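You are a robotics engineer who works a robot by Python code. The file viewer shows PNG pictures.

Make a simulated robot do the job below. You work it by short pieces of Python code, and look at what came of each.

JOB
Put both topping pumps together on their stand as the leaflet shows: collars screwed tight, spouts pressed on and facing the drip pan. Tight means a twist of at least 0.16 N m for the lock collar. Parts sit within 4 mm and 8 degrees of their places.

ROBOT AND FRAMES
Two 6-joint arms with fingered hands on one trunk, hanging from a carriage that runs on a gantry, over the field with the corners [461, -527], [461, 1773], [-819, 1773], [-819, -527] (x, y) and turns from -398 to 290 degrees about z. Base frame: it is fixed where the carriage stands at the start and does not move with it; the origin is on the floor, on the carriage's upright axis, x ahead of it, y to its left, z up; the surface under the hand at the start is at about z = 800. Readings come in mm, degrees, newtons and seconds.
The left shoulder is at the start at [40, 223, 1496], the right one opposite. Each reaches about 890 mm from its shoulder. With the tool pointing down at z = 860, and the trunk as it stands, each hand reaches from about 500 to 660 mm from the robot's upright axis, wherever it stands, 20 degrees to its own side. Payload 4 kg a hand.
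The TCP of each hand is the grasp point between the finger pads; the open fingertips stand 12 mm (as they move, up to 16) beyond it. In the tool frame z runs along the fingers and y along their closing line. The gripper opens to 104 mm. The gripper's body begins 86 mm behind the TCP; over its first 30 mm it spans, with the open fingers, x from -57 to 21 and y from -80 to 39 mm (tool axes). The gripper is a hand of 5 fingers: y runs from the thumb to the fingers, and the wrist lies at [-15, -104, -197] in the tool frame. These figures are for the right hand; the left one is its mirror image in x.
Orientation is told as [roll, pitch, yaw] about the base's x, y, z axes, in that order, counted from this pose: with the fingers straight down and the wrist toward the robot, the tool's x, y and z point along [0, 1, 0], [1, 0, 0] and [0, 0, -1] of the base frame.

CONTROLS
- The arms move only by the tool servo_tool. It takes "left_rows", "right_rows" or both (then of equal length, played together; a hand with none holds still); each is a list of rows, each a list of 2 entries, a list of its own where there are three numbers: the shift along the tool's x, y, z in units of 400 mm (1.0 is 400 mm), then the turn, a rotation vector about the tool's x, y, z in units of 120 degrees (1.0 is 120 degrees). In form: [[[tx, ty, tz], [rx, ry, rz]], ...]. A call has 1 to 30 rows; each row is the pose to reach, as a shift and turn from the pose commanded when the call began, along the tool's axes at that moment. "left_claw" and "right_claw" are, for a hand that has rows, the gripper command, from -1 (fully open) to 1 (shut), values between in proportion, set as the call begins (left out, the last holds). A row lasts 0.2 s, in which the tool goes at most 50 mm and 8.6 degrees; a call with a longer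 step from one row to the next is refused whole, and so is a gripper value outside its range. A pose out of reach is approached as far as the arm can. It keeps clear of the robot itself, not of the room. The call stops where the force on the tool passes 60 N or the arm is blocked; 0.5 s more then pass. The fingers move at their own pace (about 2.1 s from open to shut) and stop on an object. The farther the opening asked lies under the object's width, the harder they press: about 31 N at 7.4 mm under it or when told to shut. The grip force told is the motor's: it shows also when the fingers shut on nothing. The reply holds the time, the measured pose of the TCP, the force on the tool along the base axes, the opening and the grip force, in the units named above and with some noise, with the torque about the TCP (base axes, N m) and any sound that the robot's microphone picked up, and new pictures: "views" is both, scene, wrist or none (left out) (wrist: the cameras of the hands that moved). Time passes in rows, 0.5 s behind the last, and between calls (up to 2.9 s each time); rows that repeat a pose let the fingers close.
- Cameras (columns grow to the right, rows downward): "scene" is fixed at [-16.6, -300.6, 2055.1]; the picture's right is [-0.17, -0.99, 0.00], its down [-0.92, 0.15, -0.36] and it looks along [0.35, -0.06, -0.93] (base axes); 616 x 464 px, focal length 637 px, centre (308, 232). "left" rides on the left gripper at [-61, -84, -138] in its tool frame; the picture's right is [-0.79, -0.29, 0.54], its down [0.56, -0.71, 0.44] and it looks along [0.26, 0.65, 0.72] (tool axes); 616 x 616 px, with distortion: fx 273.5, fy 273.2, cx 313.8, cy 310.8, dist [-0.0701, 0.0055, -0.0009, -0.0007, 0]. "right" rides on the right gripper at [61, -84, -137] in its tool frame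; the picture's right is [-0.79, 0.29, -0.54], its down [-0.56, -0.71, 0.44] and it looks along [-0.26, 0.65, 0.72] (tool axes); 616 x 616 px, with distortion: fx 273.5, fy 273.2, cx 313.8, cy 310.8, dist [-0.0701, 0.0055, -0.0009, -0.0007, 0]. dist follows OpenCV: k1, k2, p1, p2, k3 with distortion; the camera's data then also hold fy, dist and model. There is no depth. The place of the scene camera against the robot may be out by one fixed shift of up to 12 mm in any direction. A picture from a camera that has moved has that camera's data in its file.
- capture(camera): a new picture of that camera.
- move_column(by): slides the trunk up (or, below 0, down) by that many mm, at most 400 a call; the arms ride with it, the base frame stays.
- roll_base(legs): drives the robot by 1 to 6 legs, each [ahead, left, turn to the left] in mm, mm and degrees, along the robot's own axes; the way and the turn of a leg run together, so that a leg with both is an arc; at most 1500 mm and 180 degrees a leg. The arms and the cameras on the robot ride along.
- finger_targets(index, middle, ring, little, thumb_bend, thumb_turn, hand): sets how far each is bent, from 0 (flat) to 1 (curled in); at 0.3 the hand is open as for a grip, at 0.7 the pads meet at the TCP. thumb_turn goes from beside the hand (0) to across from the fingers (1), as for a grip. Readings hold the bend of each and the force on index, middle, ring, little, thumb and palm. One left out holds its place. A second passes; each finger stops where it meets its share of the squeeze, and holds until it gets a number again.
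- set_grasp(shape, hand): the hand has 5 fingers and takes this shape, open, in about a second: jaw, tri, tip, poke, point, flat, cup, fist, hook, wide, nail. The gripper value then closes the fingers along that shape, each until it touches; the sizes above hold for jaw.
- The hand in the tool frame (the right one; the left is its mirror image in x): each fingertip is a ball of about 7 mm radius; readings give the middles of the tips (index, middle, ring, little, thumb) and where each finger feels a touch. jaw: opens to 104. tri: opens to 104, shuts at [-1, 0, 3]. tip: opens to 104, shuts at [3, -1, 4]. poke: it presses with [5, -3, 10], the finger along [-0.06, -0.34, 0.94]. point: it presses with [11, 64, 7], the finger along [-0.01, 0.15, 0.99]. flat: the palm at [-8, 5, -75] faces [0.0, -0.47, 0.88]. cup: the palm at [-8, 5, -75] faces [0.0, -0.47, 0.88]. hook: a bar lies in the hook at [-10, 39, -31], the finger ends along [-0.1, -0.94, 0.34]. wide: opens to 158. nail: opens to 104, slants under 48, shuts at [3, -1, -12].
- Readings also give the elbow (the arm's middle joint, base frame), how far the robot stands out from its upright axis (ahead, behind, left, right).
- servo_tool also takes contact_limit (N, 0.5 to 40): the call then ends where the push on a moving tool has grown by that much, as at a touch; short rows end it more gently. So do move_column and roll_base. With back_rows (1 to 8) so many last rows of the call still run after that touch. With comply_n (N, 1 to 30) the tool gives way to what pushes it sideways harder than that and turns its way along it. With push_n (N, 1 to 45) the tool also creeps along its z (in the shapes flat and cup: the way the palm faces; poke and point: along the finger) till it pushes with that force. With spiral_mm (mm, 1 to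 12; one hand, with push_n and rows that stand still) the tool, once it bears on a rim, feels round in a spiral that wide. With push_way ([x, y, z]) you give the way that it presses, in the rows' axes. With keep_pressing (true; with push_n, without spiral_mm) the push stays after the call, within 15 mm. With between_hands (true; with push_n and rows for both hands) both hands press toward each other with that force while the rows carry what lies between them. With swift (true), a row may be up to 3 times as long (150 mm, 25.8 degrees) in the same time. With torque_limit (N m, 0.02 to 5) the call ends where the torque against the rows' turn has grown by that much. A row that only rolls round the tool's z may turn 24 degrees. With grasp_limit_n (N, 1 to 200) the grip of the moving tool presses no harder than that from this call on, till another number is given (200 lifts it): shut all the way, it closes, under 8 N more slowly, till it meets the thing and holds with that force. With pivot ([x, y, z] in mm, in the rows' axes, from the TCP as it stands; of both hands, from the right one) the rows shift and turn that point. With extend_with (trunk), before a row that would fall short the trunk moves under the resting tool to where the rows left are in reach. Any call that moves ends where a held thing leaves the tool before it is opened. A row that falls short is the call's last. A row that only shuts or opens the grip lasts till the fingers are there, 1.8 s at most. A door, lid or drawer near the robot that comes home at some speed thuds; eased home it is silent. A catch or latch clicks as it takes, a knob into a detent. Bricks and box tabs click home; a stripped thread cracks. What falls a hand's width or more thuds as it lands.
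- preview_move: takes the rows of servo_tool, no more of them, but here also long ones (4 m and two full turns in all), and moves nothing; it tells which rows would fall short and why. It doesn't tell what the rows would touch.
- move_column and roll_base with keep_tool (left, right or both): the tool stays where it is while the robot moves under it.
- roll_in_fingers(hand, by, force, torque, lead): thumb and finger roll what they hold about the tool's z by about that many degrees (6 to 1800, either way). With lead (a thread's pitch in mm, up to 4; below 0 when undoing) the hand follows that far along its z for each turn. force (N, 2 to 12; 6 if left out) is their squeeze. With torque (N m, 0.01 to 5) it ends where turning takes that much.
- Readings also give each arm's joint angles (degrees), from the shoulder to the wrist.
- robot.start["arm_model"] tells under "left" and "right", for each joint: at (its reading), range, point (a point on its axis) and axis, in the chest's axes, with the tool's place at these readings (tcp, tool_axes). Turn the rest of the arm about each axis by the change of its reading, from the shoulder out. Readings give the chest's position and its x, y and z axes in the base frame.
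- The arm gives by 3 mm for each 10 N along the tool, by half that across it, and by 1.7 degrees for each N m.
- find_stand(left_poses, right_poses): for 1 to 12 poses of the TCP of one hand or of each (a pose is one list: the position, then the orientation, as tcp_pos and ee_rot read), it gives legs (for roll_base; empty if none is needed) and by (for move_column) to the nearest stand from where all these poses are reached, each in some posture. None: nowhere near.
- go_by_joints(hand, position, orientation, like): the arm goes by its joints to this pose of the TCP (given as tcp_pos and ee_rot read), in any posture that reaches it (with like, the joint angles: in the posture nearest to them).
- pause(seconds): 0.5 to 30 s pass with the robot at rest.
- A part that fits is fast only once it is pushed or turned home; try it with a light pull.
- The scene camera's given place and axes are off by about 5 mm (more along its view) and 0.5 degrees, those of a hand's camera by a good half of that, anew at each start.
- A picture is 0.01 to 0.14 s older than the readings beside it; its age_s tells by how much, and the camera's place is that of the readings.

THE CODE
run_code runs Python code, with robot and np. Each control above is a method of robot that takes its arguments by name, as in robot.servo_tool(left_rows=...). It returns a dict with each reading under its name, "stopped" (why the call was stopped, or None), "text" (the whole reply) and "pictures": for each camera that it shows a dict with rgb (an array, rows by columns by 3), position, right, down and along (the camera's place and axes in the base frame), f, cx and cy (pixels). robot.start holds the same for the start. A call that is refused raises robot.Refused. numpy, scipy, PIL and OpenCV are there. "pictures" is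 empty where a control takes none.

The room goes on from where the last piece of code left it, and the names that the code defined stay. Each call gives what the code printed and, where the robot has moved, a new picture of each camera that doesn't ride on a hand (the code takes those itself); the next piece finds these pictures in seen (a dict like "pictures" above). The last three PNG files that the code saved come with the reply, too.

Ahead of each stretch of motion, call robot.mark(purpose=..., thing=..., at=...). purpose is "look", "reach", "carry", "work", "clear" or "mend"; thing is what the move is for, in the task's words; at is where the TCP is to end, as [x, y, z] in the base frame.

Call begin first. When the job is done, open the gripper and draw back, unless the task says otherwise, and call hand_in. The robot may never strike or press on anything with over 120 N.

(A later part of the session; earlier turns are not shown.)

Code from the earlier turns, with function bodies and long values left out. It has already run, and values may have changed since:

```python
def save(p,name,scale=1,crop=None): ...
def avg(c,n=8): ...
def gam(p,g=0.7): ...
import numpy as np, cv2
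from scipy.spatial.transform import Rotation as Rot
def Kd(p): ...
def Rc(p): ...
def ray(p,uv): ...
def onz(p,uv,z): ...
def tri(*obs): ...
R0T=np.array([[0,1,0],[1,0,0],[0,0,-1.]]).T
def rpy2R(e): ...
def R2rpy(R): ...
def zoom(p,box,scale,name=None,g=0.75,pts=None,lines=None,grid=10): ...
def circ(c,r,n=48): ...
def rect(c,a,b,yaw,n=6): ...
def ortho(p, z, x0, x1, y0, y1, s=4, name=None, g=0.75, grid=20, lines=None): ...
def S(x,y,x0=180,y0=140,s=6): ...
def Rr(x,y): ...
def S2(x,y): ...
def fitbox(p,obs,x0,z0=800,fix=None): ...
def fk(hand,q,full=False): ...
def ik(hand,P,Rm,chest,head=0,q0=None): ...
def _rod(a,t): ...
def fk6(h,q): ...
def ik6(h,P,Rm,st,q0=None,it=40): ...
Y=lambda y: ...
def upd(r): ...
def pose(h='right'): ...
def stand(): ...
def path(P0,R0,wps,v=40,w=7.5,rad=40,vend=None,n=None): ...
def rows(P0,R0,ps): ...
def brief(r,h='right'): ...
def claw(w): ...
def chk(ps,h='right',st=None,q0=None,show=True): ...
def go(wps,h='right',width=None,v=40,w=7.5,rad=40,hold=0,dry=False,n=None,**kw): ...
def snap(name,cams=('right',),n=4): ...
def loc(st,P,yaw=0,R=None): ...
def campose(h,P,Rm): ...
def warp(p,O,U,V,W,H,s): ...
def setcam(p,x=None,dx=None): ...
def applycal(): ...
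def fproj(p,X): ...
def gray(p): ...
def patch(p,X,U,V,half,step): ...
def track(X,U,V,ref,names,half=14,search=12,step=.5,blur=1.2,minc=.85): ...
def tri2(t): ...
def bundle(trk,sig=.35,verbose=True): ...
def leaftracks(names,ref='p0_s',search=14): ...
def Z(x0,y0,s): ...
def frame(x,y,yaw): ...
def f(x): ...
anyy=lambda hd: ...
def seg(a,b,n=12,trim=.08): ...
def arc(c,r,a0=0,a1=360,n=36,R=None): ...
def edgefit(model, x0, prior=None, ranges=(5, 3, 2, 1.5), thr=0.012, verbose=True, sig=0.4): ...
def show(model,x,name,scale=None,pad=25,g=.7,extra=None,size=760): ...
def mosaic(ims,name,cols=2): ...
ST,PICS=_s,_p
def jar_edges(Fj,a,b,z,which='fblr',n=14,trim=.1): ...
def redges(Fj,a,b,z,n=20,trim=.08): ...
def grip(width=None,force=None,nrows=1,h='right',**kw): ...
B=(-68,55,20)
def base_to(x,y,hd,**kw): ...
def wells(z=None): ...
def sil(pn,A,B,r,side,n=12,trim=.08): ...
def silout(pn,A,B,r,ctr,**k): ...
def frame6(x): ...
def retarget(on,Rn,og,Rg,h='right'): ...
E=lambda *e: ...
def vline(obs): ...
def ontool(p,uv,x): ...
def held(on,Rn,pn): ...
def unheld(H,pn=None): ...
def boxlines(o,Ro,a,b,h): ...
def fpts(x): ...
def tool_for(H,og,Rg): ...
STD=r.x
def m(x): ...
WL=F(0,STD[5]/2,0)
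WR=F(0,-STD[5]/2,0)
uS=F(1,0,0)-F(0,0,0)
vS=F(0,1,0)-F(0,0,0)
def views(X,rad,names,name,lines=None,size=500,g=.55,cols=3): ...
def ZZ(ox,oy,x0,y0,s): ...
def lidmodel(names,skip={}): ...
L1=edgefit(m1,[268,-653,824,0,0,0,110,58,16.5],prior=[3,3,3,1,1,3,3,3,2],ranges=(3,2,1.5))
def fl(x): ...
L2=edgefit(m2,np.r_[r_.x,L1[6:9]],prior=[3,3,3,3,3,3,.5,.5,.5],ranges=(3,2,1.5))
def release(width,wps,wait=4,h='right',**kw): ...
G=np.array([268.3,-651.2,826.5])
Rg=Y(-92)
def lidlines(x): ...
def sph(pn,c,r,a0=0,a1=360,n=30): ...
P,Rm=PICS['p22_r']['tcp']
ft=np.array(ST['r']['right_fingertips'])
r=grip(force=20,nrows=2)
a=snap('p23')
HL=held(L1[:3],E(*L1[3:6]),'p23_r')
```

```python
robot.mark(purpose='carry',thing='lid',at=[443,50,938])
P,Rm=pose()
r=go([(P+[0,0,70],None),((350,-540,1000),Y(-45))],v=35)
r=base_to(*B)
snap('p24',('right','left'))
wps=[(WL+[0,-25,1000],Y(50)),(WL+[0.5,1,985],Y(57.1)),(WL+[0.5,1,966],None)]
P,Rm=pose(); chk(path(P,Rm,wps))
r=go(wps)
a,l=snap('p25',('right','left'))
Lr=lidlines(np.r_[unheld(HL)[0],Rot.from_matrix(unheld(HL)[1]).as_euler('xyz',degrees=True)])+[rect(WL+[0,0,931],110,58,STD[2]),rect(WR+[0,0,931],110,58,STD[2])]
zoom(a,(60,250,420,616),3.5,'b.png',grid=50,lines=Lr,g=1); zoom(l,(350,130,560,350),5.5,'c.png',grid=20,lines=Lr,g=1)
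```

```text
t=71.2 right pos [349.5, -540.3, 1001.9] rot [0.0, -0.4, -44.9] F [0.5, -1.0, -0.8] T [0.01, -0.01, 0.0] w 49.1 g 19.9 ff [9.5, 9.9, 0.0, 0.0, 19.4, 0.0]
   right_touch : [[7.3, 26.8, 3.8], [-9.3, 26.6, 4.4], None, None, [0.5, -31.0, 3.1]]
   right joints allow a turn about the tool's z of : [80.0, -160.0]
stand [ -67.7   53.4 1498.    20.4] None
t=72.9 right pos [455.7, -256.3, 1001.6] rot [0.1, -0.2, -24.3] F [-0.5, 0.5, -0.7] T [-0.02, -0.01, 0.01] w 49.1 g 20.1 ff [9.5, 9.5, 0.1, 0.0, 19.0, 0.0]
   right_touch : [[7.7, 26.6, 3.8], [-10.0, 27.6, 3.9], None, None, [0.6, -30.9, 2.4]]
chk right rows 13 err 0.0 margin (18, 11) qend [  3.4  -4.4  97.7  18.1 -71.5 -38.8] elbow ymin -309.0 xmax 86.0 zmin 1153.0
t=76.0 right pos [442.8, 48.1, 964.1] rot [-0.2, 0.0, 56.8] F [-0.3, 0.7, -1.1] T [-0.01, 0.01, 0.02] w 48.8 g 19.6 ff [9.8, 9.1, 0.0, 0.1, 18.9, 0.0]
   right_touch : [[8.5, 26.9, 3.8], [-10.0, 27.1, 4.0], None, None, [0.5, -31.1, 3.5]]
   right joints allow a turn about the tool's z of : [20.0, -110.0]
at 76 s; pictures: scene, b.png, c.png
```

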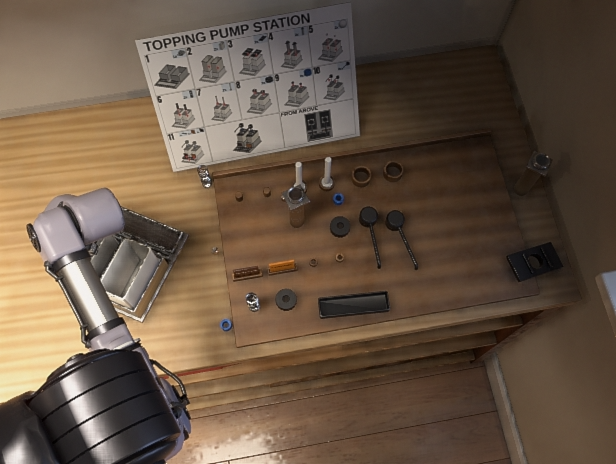

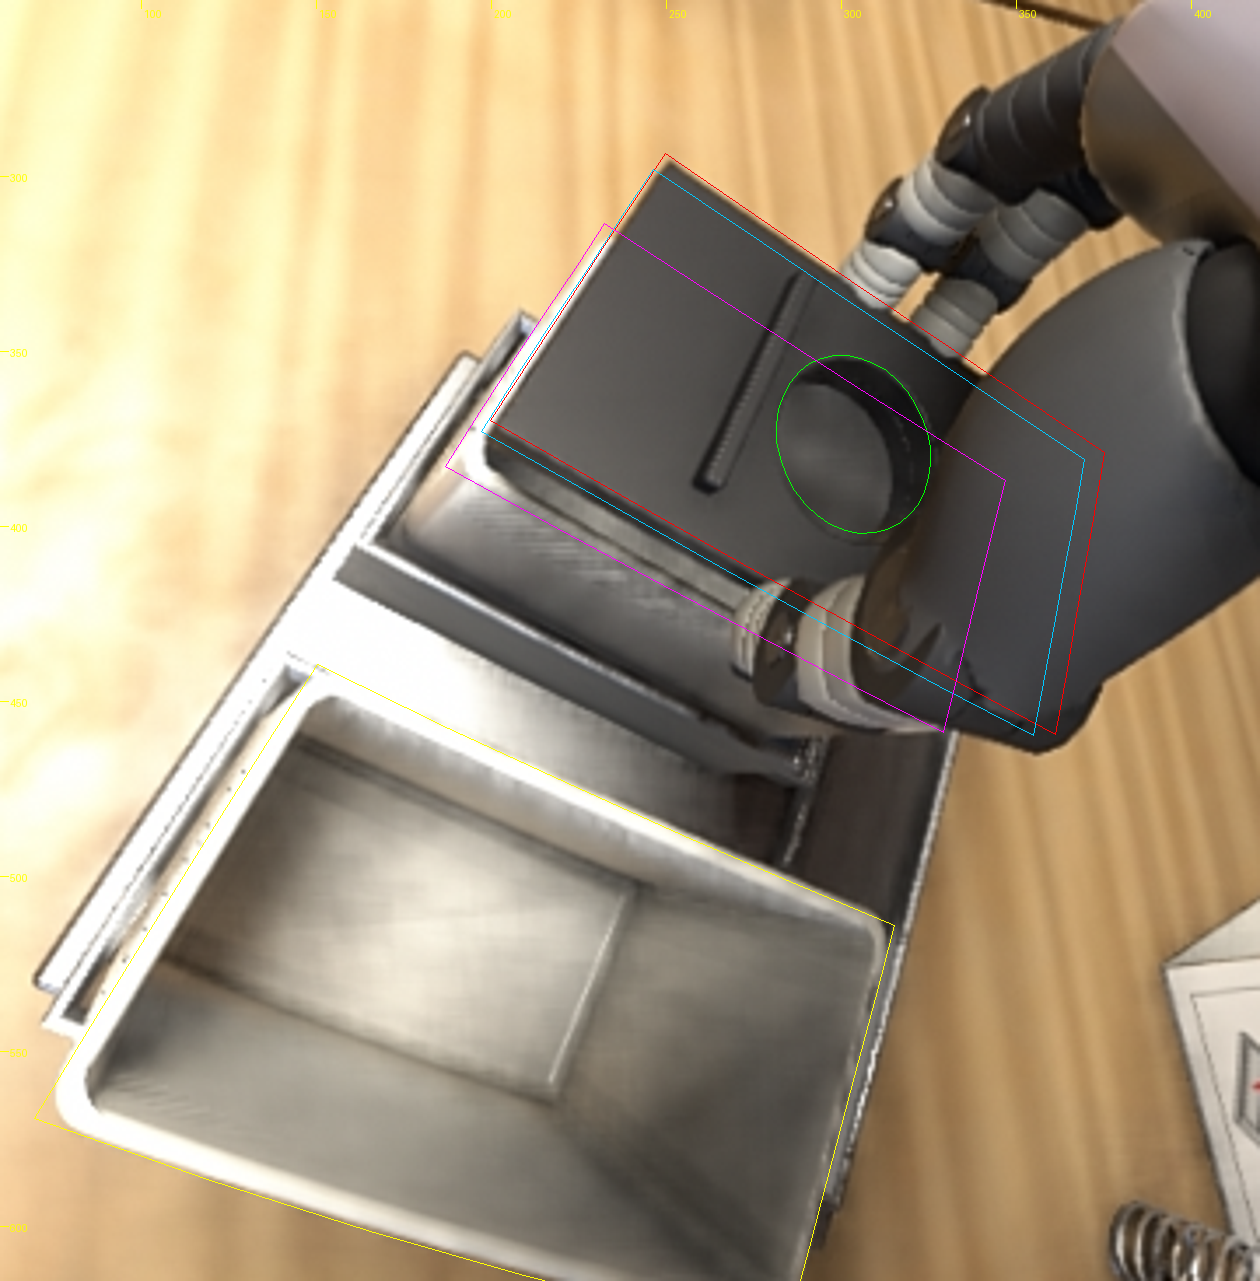

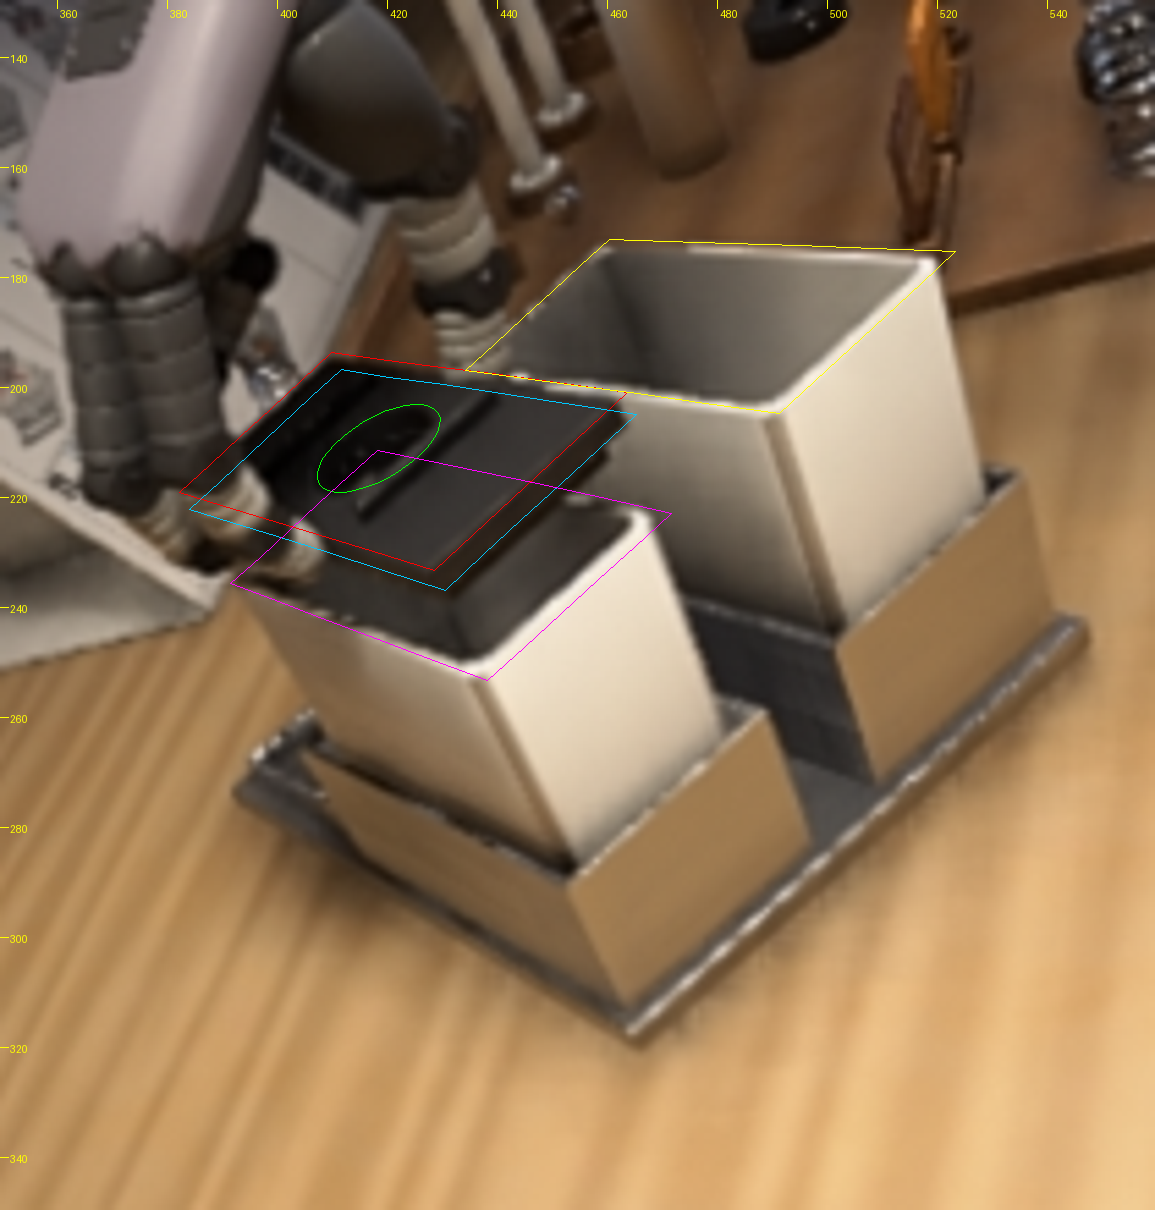

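```python
def m(x,R='p25_r',L='p25_l'):
    Fl=frame6(x[:6]); Rl=E(*x[3:6]); T=redges(Fl,110,58,0); Tb=redges(Fl,110,58,-6)
    FL=frame(*x[6:9]); FR=frame(*x[9:12]); z,a,b,t=x[12:16]
    Lo=redges(FL,a,b,z); Li=redges(FL,a-2*t,b-2*t,z); Ro=redges(FR,a,b,z); Ri=redges(FR,a-2*t,b-2*t,z)
    o=[(R,C,0) for C in [T['b'],T['l'][13:],Tb['r'][11:],arc(x[:3],16,R=Rl),Li['r'][11:],Lo['b'][3:],Li['b'][-3:],Ri['b'],Ri['r'][3:],Ro['f'],Ro['l'][:8],Ri['l'][8:]]]
    o+=[(L,C,0) for C in [T['f'],T['r'][:8],T['r'][14:],Tb['b'][:0+20],Li['b'],Li['l'][9:],Ri['b'],Ro['r'],Ri['l'][12:]]]
    return o
o,Ro_=unheld(HL); e=Rot.from_matrix(Ro_).as_euler('xyz',degrees=True); print(o,e)
x=edgefit(m,np.r_[o-1.3*vS,0,0,STD[2],WL[:2]+1,STD[2],WR[:2],STD[2],931,109.5,57.3,2.8],prior=[2,2,1.5,1,1,1,3,3,1.5,3,3,1.5,1.5,1,1,.2],ranges=(3,2,1.5)); show(m,x,'a.png',g=1,size=1000)
d=np.r_[x[:2]-x[6:8],0]; print('off',d@uS,d@vS,x[5]-x[8])
```

```text
[443.   48.2 964.1] [  0.5   0.  146.8]
fit [443.85  47.82 961.93   2.23  -1.99 -33.41 445.89  48.02 -33.39 392.7  -27.66 -32.74 930.86 109.93  58.28   2.81] sd [0.07 0.07 0.11 0.28 0.16 0.13 0.12 0.14 0.24 0.06 0.05 0.07 0.12 0.17 0.17 0.09] n 290 med 0.23 inl 0.83
off -1.6003862189861502 -1.283789074443561 -0.017833304304339492
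at 76 s; pictures: a.png
```

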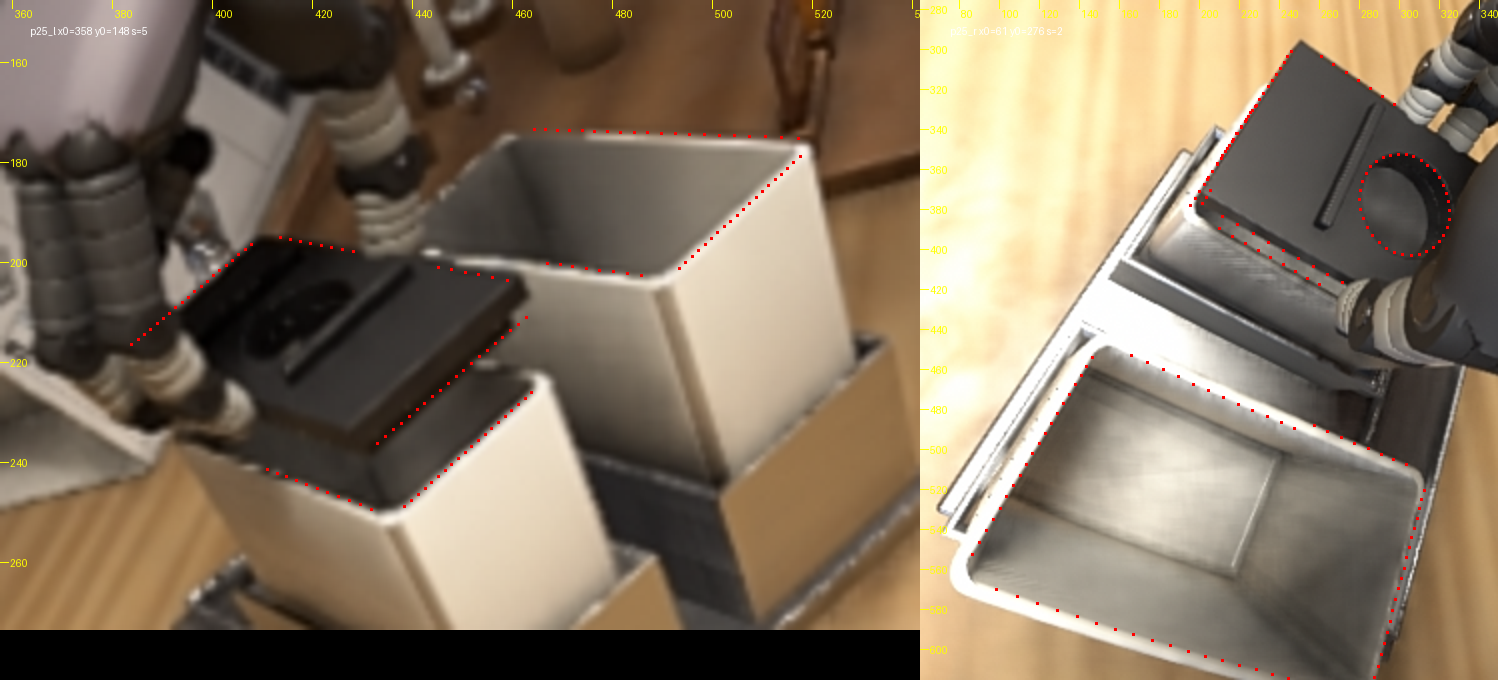

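```python
m_=m
def m(x):
    o=m_(x); return [c for i,c in enumerate(o) if i!=15]
x=edgefit(m,np.r_[o-1.3*vS,0,0,STD[2],x[6:]],prior=[2,2,1.5,.5,.5,1,3,3,1.5,3,3,1.5,1.5,1,1,.2],ranges=(2,1.5,1.5))
d=np.r_[x[:2]-x[6:8],0]; print('off',d@uS,d@vS,x[5]-x[8]); JL=x[6:9].copy(); JR=x[9:12].copy()
P,Rm=pose(); Pg=P-d; print(Pg)
assert np.linalg.norm(d)<5
r=go([(Pg+[0,0,-8],Rm),(Pg+[0,0,-33],Rm)],v=5,rad=3,contact_limit=4)
a,l=snap('p26',('right','left'))
zoom(a,(120,250,420,560),3,'b.png',grid=50,g=1); zoom(l,(370,170,530,300),7,'c.png',grid=20,g=.8)
```

```text
fit [443.57  47.53 962.75   1.33  -0.48 -33.06 445.92  48.02 -33.38 392.7  -27.67 -32.75 930.84 110.01  58.34   2.84] sd [0.07 0.07 0.11 0.23 0.16 0.13 0.12 0.14 0.24 0.06 0.05 0.07 0.12 0.17 0.17 0.09] n 273 med 0.14 inl 0.87
off -1.7021387868909712 -1.6866244088527476 0.3228765078879974
[445.1  48.6 964.1]
t=78.1 right pos [444.7, 48.7, 943.7] rot [-0.4, 0.1, 57.3] F [-0.4, 0.1, 0.3] T [0.01, -0.02, 0.01] w 47.8 g 20.1 ff [10.0, 11.1, 0.0, 0.1, 20.4, 0.0]
   STOPPED: stopped in row 8 (right hand): the force on the tool changed by as much as was asked; the commanded pose now lies on the row's line, as far along as the tool got
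   right_touch : [[8.2, 26.7, 3.9], [-9.4, 26.8, 3.5], None, None, [-0.7, -32.7, 3.1]]
   right joints allow a turn about the tool's z of : [20.0, -140.0]
   stopped in row 8 (right hand) : the force on the tool changed by as much as was asked; the commanded pose now lies on the row's line, as far along as the tool got
at 78 s; pictures: scene, b.png, c.png
```

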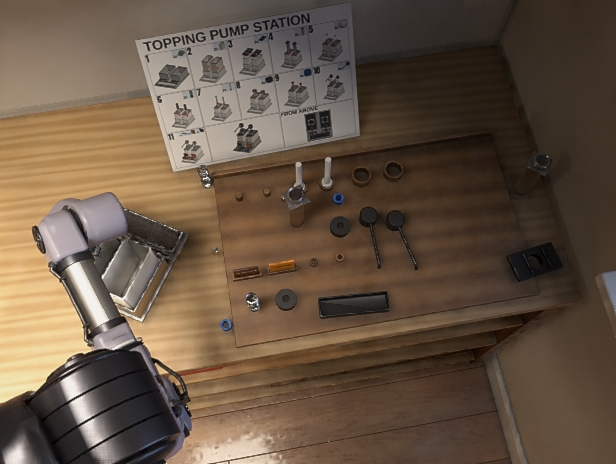

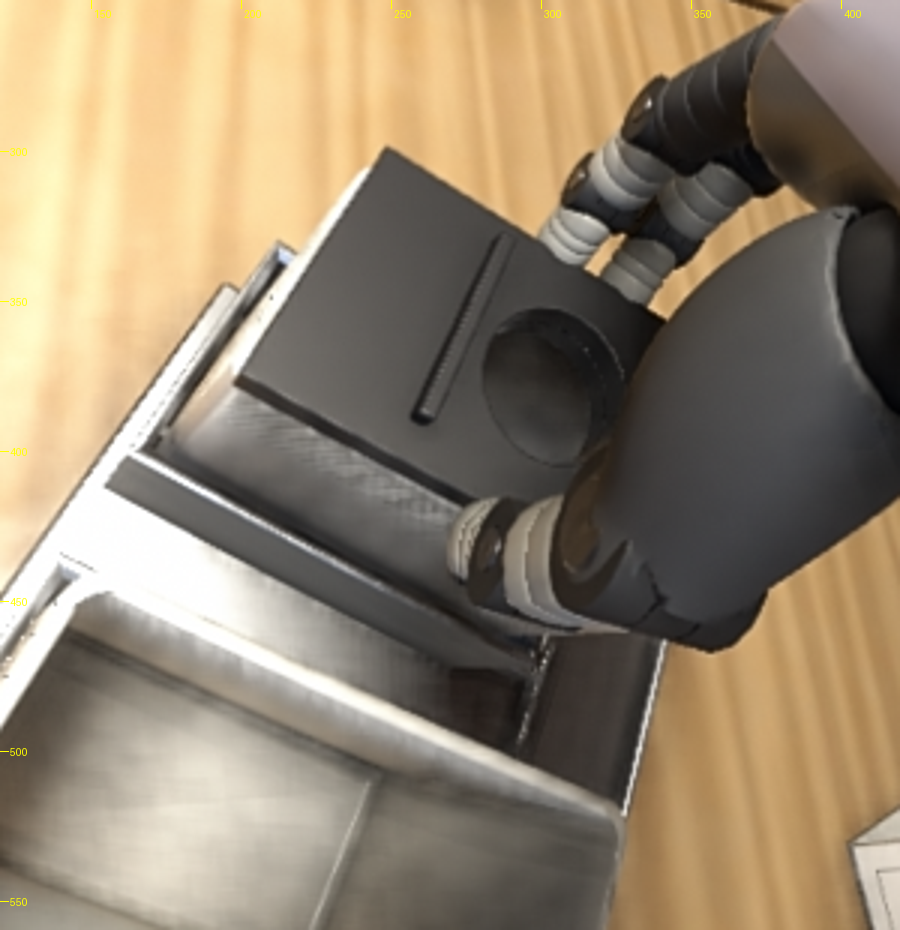

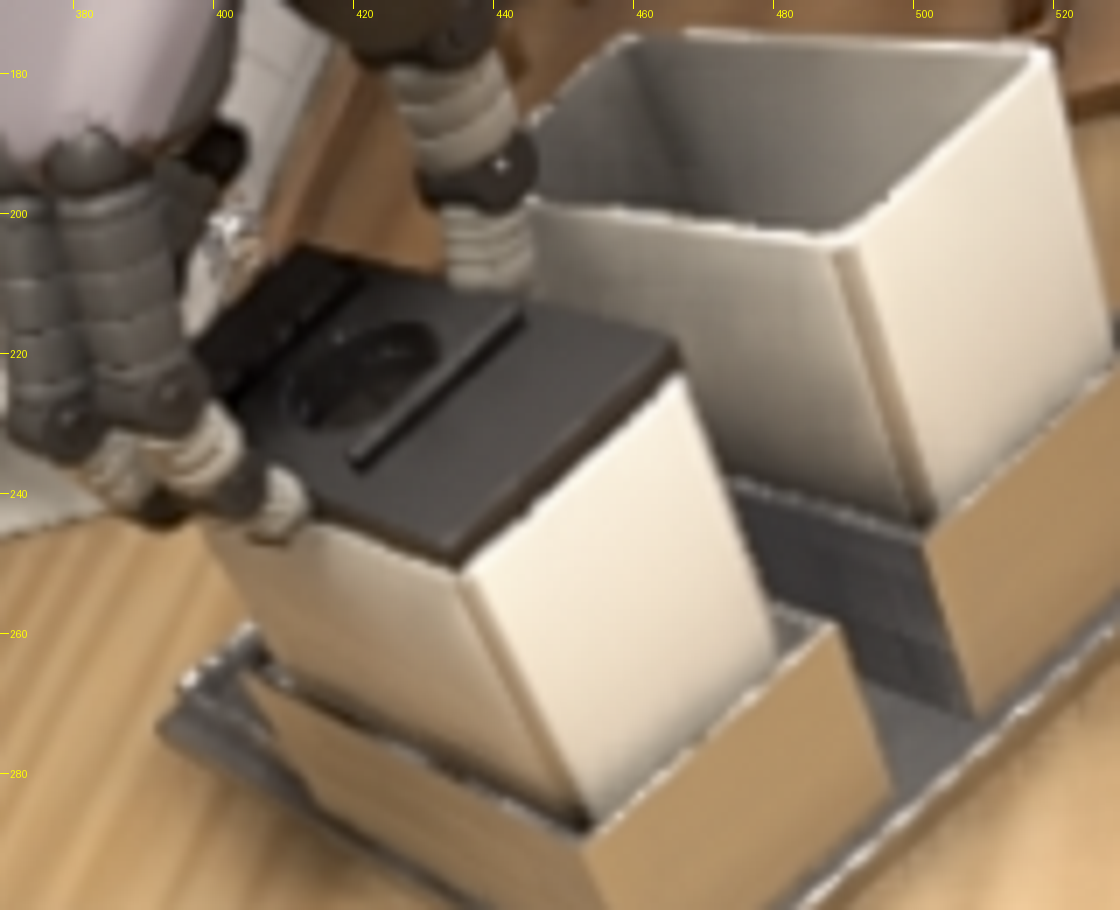

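```python
def m(x,R='p26_r',L='p26_l'):
    Fl=frame6(x[:6]); Rl=E(*x[3:6]); T=redges(Fl,110,58,0); Tb=redges(Fl,110,58,-6)
    o=[(R,C,0) for C in [T['b'],T['l'][13:],Tb['r'][11:],arc(x[:3],16,R=Rl)]]
    o+=[(L,C,0) for C in [T['f'][7:],T['r'][:8],T['r'][13:],Tb['b'],Tb['l'][13:]]]
    return o
x=edgefit(m,np.r_[446,48,942.5,0,-5,STD[2]],prior=[2,2,2,2,5,1],ranges=(4,3,2,1.5)); show(m,x,'a.png',g=.9,size=900,extra=[rect(np.r_[JL[:2],930.8],110,58,JL[2],12)])
d=np.r_[x[:2]-JL[:2],0]; print('off',d@uS,d@vS,x[5]-JL[2])
```

```text
fit [446.32  46.61 941.48   0.69  -4.16 -32.64] sd [0.06 0.06 0.1  0.26 0.15 0.13] n 123 med 0.22 inl 0.86
off 1.1080975848669121 -0.9619602101739401 0.7453818939676822
at 78 s; pictures: a.png
```

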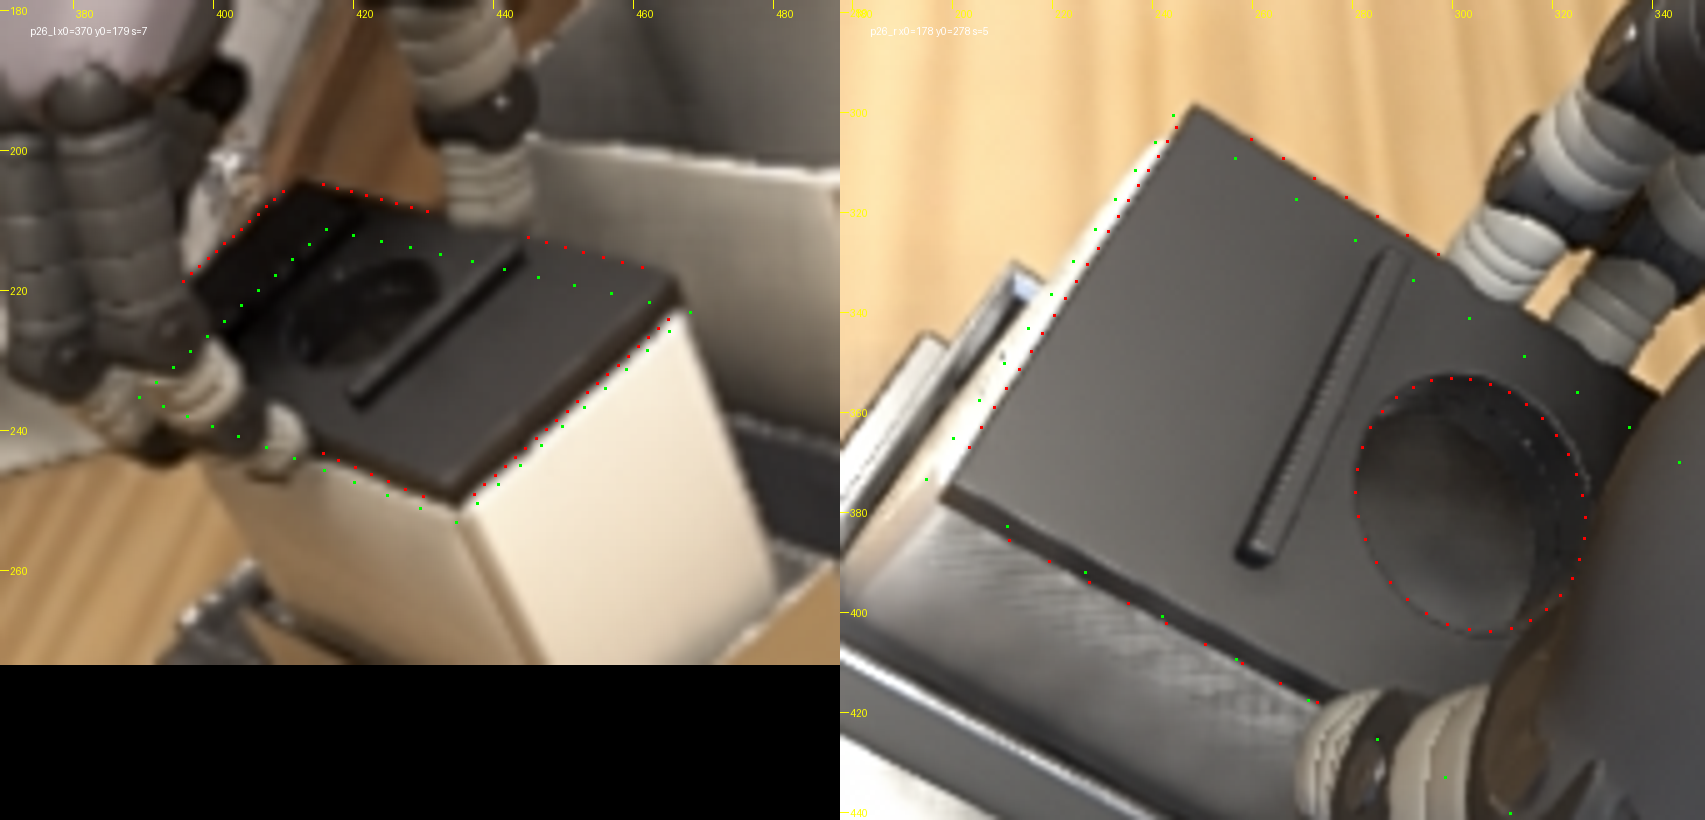

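```python
robot.mark(purpose='mend',thing='lid',at=[443,50,938])
P,Rm=pose(); Pg=P-2.5*uS+0.8*vS; Rg=E(0,0,-0.5)@Rm
ps=[(Pg+[0,0,0.3],Rg),(Pg,Rg)]+[(Pg+[0,0,-k],Rg) for k in (2.5,5,7.5,10)]
r=upd(robot.servo_tool(right_rows=rows(P,Rm,ps),contact_limit=6)); brief(r)
a,l=snap('p27',('right','left'))
x=edgefit(lambda x:m(x,'p27_r','p27_l'),np.r_[444.5,48.5,pose()[0][2]-1.5,0,0,STD[2]],prior=[2,2,2,2,5,1],ranges=(4,3,2,1.5)); show(lambda x:m(x,'p27_r','p27_l'),x,'a.png',g=.9,size=700)
```

```text
t=79.8 right pos [443.7, 51.0, 940.2] rot [-0.3, -0.1, 56.8] F [-0.1, -0.3, 1.5] T [0.08, -0.01, 0.02] w 47.8 g 19.9 ff [10.1, 10.1, 0.0, 0.1, 20.7, 0.0]
   STOPPED: stopped in row 6 (right hand): the force on the tool changed by as much as was asked; the commanded pose now lies on the row's line, as far along as the tool got
   right_touch : [[8.1, 26.6, 5.0], [-9.8, 26.9, 4.0], None, None, [-0.1, -31.4, 2.7]]
   right joints allow a turn about the tool's z of : [20.0, -140.0]
   stopped in row 6 (right hand) : the force on the tool changed by as much as was asked; the commanded pose now lies on the row's line, as far along as the tool got
fit [444.67  50.8  939.47   0.51  -0.09 -33.07] sd [0.06 0.06 0.11 0.25 0.15 0.13] n 121 med 0.26 inl 0.92
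at 80 s; pictures: scene, a.png
```

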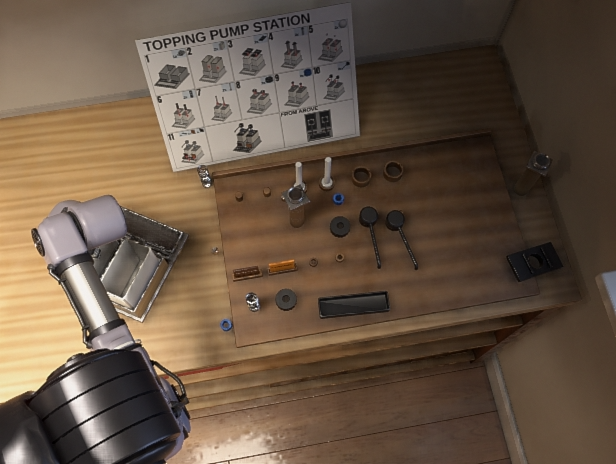

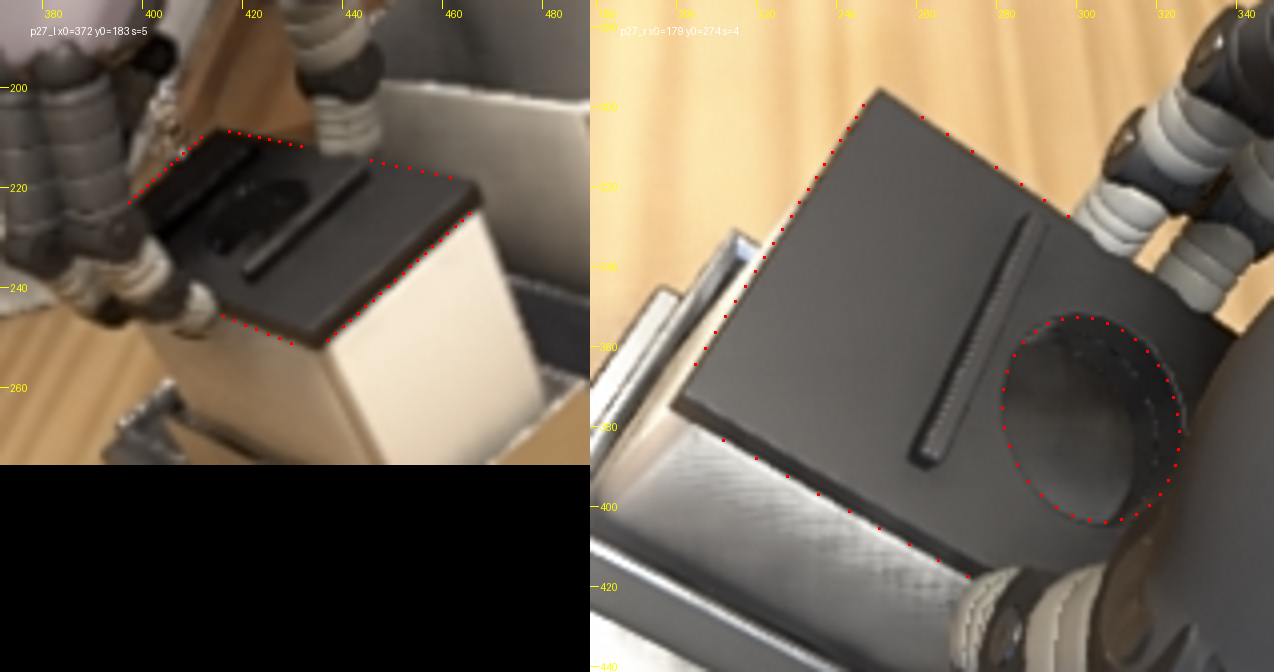

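```python
robot.mark(purpose='clear',thing='lid',at=[443,50,990])
P,Rm=pose()
r=release(70,[(P+[0,0,50],None),((430,-150,1010),Y(0)),((400,-300,1000),Y(-50))],wait=4)
snap('p28',('left','scene'))
robot.mark(purpose='reach',thing='lid',at=[294,-792,832])
r=upd(robot.set_grasp(shape='tip',hand='right')); print(r['right_fingertips'],r['right_bend'])
r=base_to(10,-170,0)
snap('p29')
Fl=frame6(L2[:6]); Rl=E(*L2[3:6])
Rg=Rl@R0T; G=Fl(-35.5,0,0.5)-Rg@np.array([3.,0,0]); print(G,R2rpy(Rg))
wps=[(G+[0,15,90],Rg),(G-Rg[:,2]*38,Rg)]
ps=go(wps,dry=True,v=35)
zoom(PICS['p28_l'],(370,160,530,300),5,'c.png',grid=20,g=.8)
```

```text
chk right rows 22 err 0.0 margin (18, 4) qend [-23.1  29.7 111.   -9.8 -80.8  85.3] elbow ymin -332.0 xmax 85.0 zmin 1153.0
t=85.6 right pos [400.0, -300.1, 999.4] rot [-0.5, 0.1, -50.1] F [0.1, -0.1, 0.6] T [0.03, 0.03, 0.0] w 69.9 g 0.1 ff [0.1, 0.0, 0.1, 0.1, 0.0, 0.0]
   right joints allow a turn about the tool's z of : [50.0, -80.0]
[[10.2, 58.0, 2.5], [-9.9, -2.9, -42.2], [-25.6, -7.0, -55.1], [-41.7, -9.5, -61.6], [0.0, -59.6, 2.1]] [0.3, 0.9, 0.95, 0.96, 0.34, 0.98]
stand [  11.  -173.7 1496.8    0.6] None
t=88.6 right pos [328.2, -665.3, 999.1] rot [-0.3, 0.0, -70.2] F [-0.7, 1.1, 0.5] T [0.0, -0.02, -0.03] w 98.6 g 0.0 ff [0.0, 0.0, 0.1, 0.0, 0.0, 0.0]
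[ 291.6 -793.1  831.3] [  2.5  12.2 -79.1]
chk right rows 8 err 0.0 margin (34, 0) qend [-16.3  38.8  71.5  15.6 -51.   83.9] elbow ymin -639.0 xmax 9.0 zmin 1220.0
every row is in reach
right fingertips at the last pose, as now bent (base frame): [[313.0, -855.0, 854.0], [281.0, -810.0, 915.0], [265.0, -812.0, 924.0], [249.0, -813.0, 930.0], [281.0, -744.0, 881.0]]
at 89 s; pictures: scene, c.png
```

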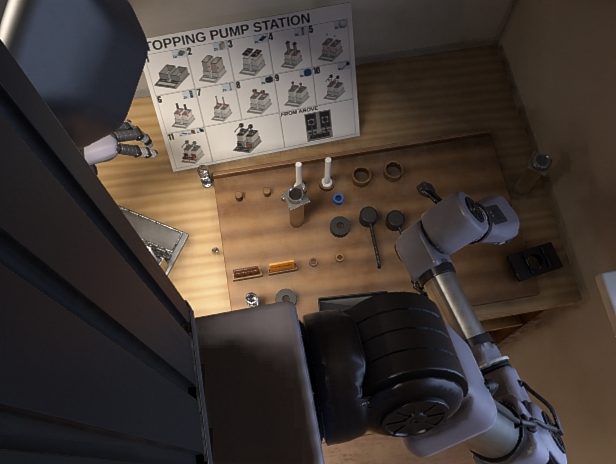

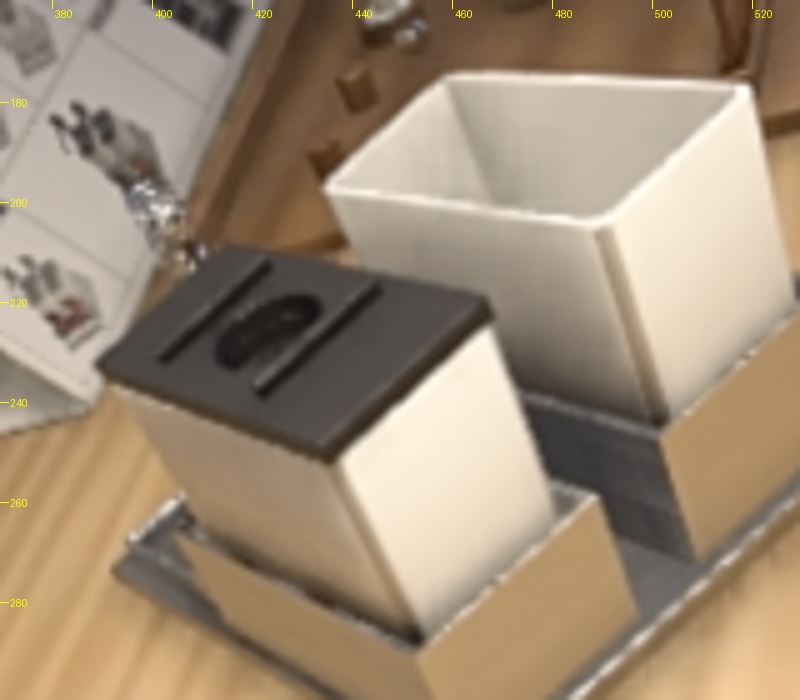

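```python
def lid2_grasp(L2):
    Fl=frame6(L2[:6]); Rl=E(*L2[3:6]); Rg=Rl@E(0,0,-8.6)@R0T; return Fl(-35.0,0,0.3)-Rg@np.array([4.,0,0]),Rg
G,Rg=lid2_grasp(L2)
r=go([(G+[0,15,90],Rg),(G-Rg[:,2]*32,Rg)],width=51,v=35); print(r['right_fingertips'])
a=snap('p30')
def m(x,R='p30_r'):
    Fl=frame6(x[:6]); Rl=E(*x[3:6]); T=redges(Fl,110,58,0); Tb=redges(Fl,110,58,-6)
    return [(R,C,0) for C in [T['l'],T['f'][:7],Tb['b'][:8]]]+[(R,arc(x[:3],16,60,200,R=Rl),0)]
zoom(a,(180,240,450,500),4.5,'b.png',grid=50,lines=lidlines(L2),g=.5)
```

```text
t=90.7 right pos [290.7, -800.3, 863.1] rot [0.5, 12.5, -87.8] F [0.5, -0.1, 0.9] T [0.01, 0.02, 0.01] w 50.3 g 0.0 ff [0.0, 0.1, 0.0, 0.0, 0.0, 0.1]
   right joints allow a turn about the tool's z of : [60.0, -50.0]
[[9.1, 32.0, 4.9], [-9.6, -4.0, -47.1], [-25.7, -7.2, -55.0], [-41.6, -10.1, -60.9], [0.4, -34.2, 3.2]]
at 91 s; pictures: scene, b.png
```

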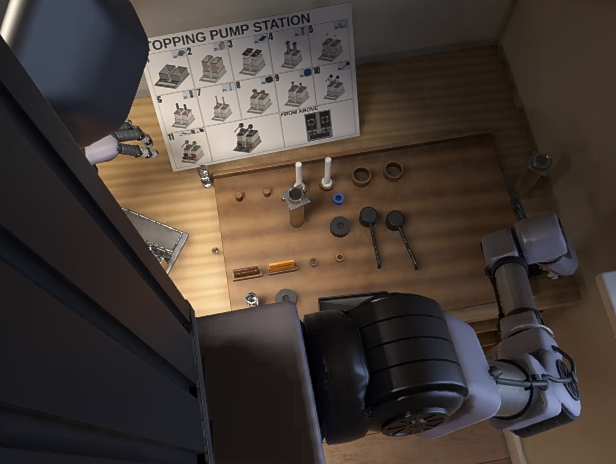

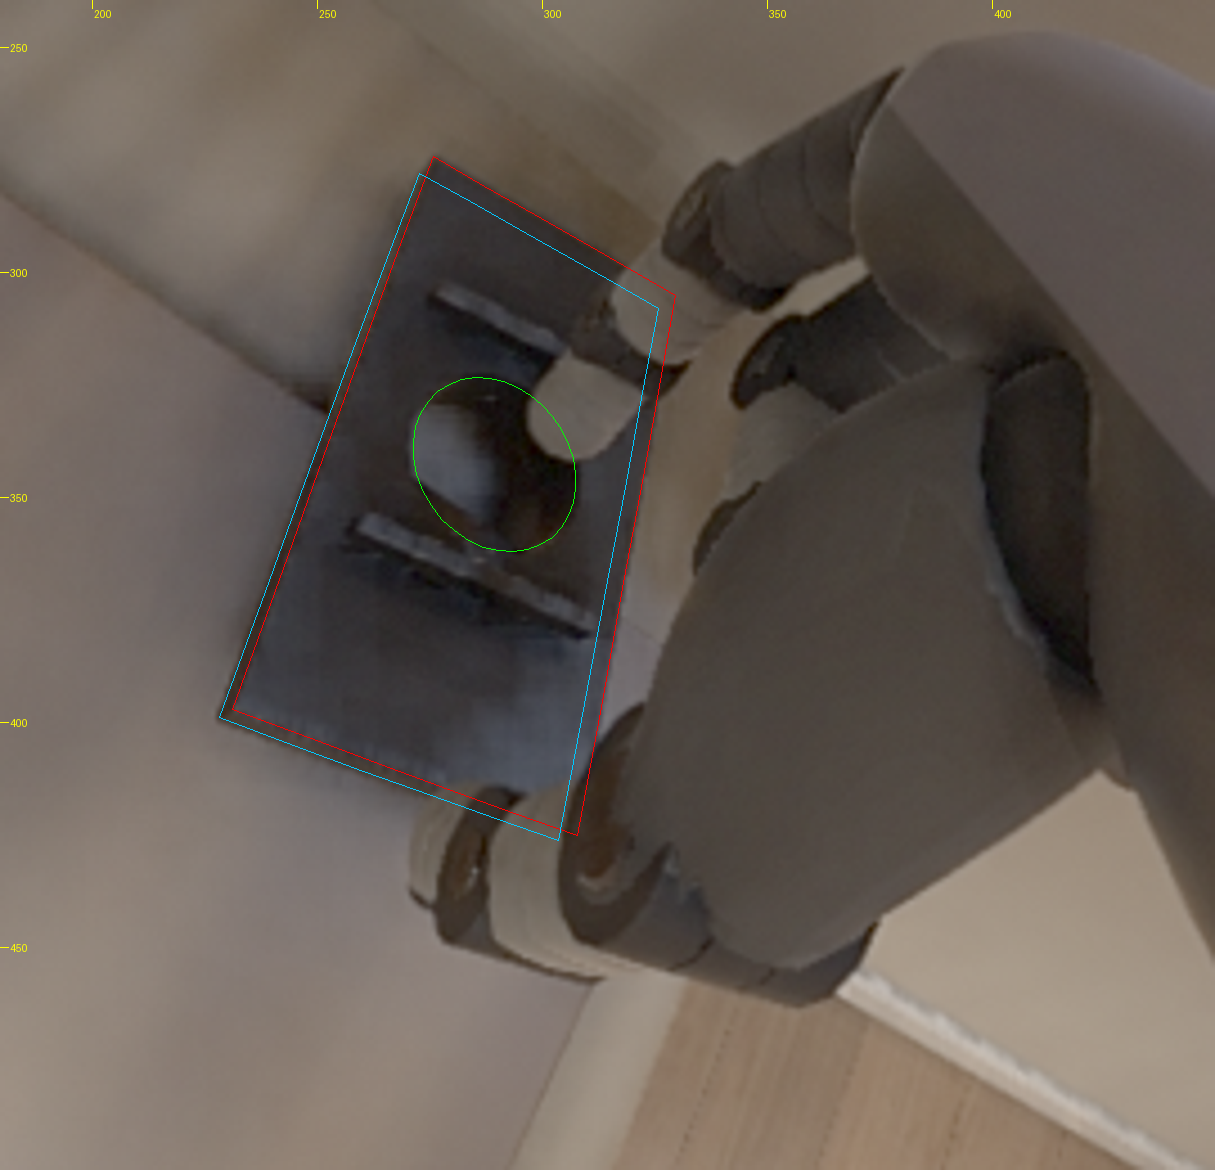

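```python
r=go([(G,Rg)],v=12)
r=grip(force=22,nrows=2); print(r['right_fingertips'])
snap('p31'); HL2=held(L2[:3],E(*L2[3:6]),'p31_r')
ff=r['right_finger forces']
if ff[0]>8 and ff[4]>8:
    robot.mark(purpose='carry',thing='lid',at=[363,-8,938])
    P,Rm=pose()
    r=go([(P+[0,3,40],None),(P+[25,90,130],E(0,0,10)@Rm)],v=25)
a=snap('p32')
def x6(o,Ro): return np.r_[o,Rot.from_matrix(Ro).as_euler('xyz',degrees=True)]
zoom(a,(180,240,450,500),4,'b.png',grid=50,lines=lidlines(x6(*unheld(HL2))),g=.5)
```

```text
t=91.9 right pos [291.1, -795.5, 830.3] rot [0.5, 12.5, -87.8] F [0.1, -0.2, 0.0] T [0.01, -0.01, -0.01] w 50.8 g 0.0 ff [0.0, 0.0, 0.1, 0.1, 0.0, 0.1]
   right joints allow a turn about the tool's z of : [50.0, -50.0]
t=94.2 right pos [291.3, -795.5, 830.6] rot [0.5, 12.4, -87.8] F [0.6, 0.6, 0.1] T [-0.04, -0.01, 0.03] w 33.2 g 21.3 ff [20.1, 0.0, 0.0, 0.1, 20.1, 0.0]
   left_mean force : [0.06, 0.12, 0.0]
   right_mean force : [-0.07, -0.34, 0.04]
   right_touch : [[7.1, 22.6, 3.2], None, None, None, [-1.9, -14.2, 1.9]]
   right joints allow a turn about the tool's z of : [50.0, -50.0]
[[8.3, 26.6, 3.9], [-9.3, -4.4, -53.8], [-26.4, -6.5, -64.0], [-42.2, -8.9, -67.1], [-2.4, -18.8, 2.3]]
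t=96.4 right pos [314.3, -704.4, 958.6] rot [0.5, 12.2, -77.8] F [-0.3, 0.1, -0.4] T [0.02, -0.02, -0.01] w 33.6 g 22.3 ff [20.1, 0.0, 0.1, 0.0, 19.8, 0.1]
   right_touch : [[7.0, 23.9, 4.4], None, None, None, [1.1, -15.9, 2.9]]
   right joints allow a turn about the tool's z of : [60.0, -70.0]
at 96 s; pictures: scene, b.png
```

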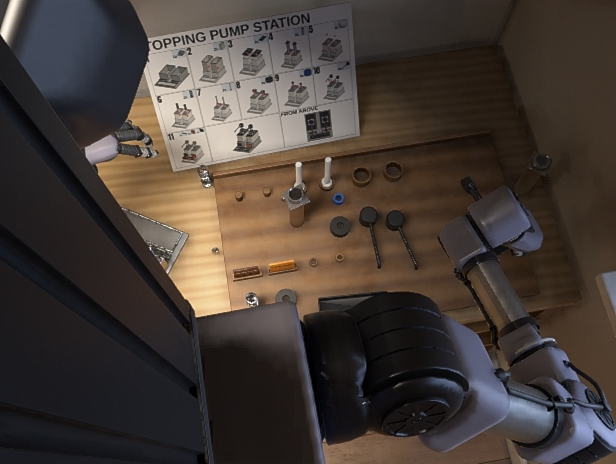

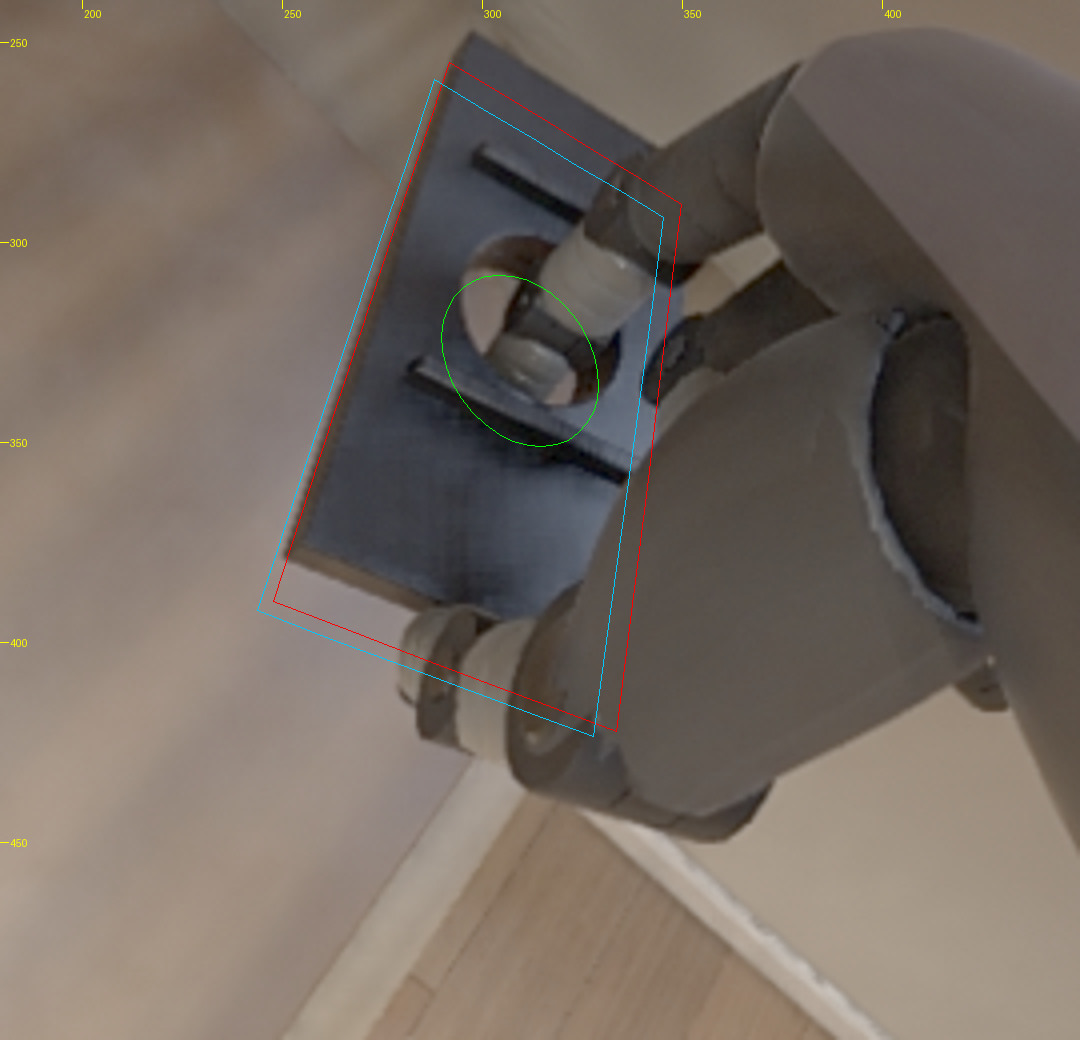

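```python
def mh(x,R):
    Fl=frame6(x[:6]); Rl=E(*x[3:6]); T=redges(Fl,110,58,0); Tb=redges(Fl,110,58,-6)
    return [(R,C,0) for C in [Tb['l'],T['f'][:15],Tb['b'][:9]]]+[(R,arc(x[:3],16,10,130,R=Rl),0),(R,arc(x[:3],16,190,250,n=12,R=Rl),0)]
o,Ro=unheld(HL2); P,Rm=pose()
x=edgefit(lambda x:mh(x,'p32_r'),x6(o+Rm@[0,6.5,-1],Ro),prior=[3,3,3,4,4,3],ranges=(5,3,2,1.5)); show(lambda x:mh(x,'p32_r'),x,'a.png',g=.5,size=700)
HL2=held(x[:3],E(*x[3:6]),'p32_r'); print(HL2[0],Rot.from_matrix(HL2[1]@R0T).as_euler('xyz',degrees=True))
Pg,Rg=tool_for(HL2,np.r_[JR[:2],963],E(0,0,JR[2])); print(Pg,R2rpy(Rg))
for d in (0,30): print(ik6('right',Pg+[0,0,d],Rg,B[:2]+(1497,20))[:3])
```

```text
fit [ 331.51 -740.44  953.85    1.65   11.56  -69.52] sd [0.07 0.23 0.53 0.53 0.28 0.15] n 92 med 0.14 inl 0.91
[ 9.2 39.  -3.5] [-0.4 -0.6 -8.1]
[357.2  -9.1 959.8] [  0.5   0.5 -40.9]
(array([-11.6, -23. ,  95.3, -59. , -65.8,  68. ]), np.float64(26.615507407525836), 0.0)
(array([-11.5, -23. , 100.7, -59.7, -68.3,  62.7]), np.float64(48.97803218443757), 0.0)
at 96 s; pictures: a.png
```

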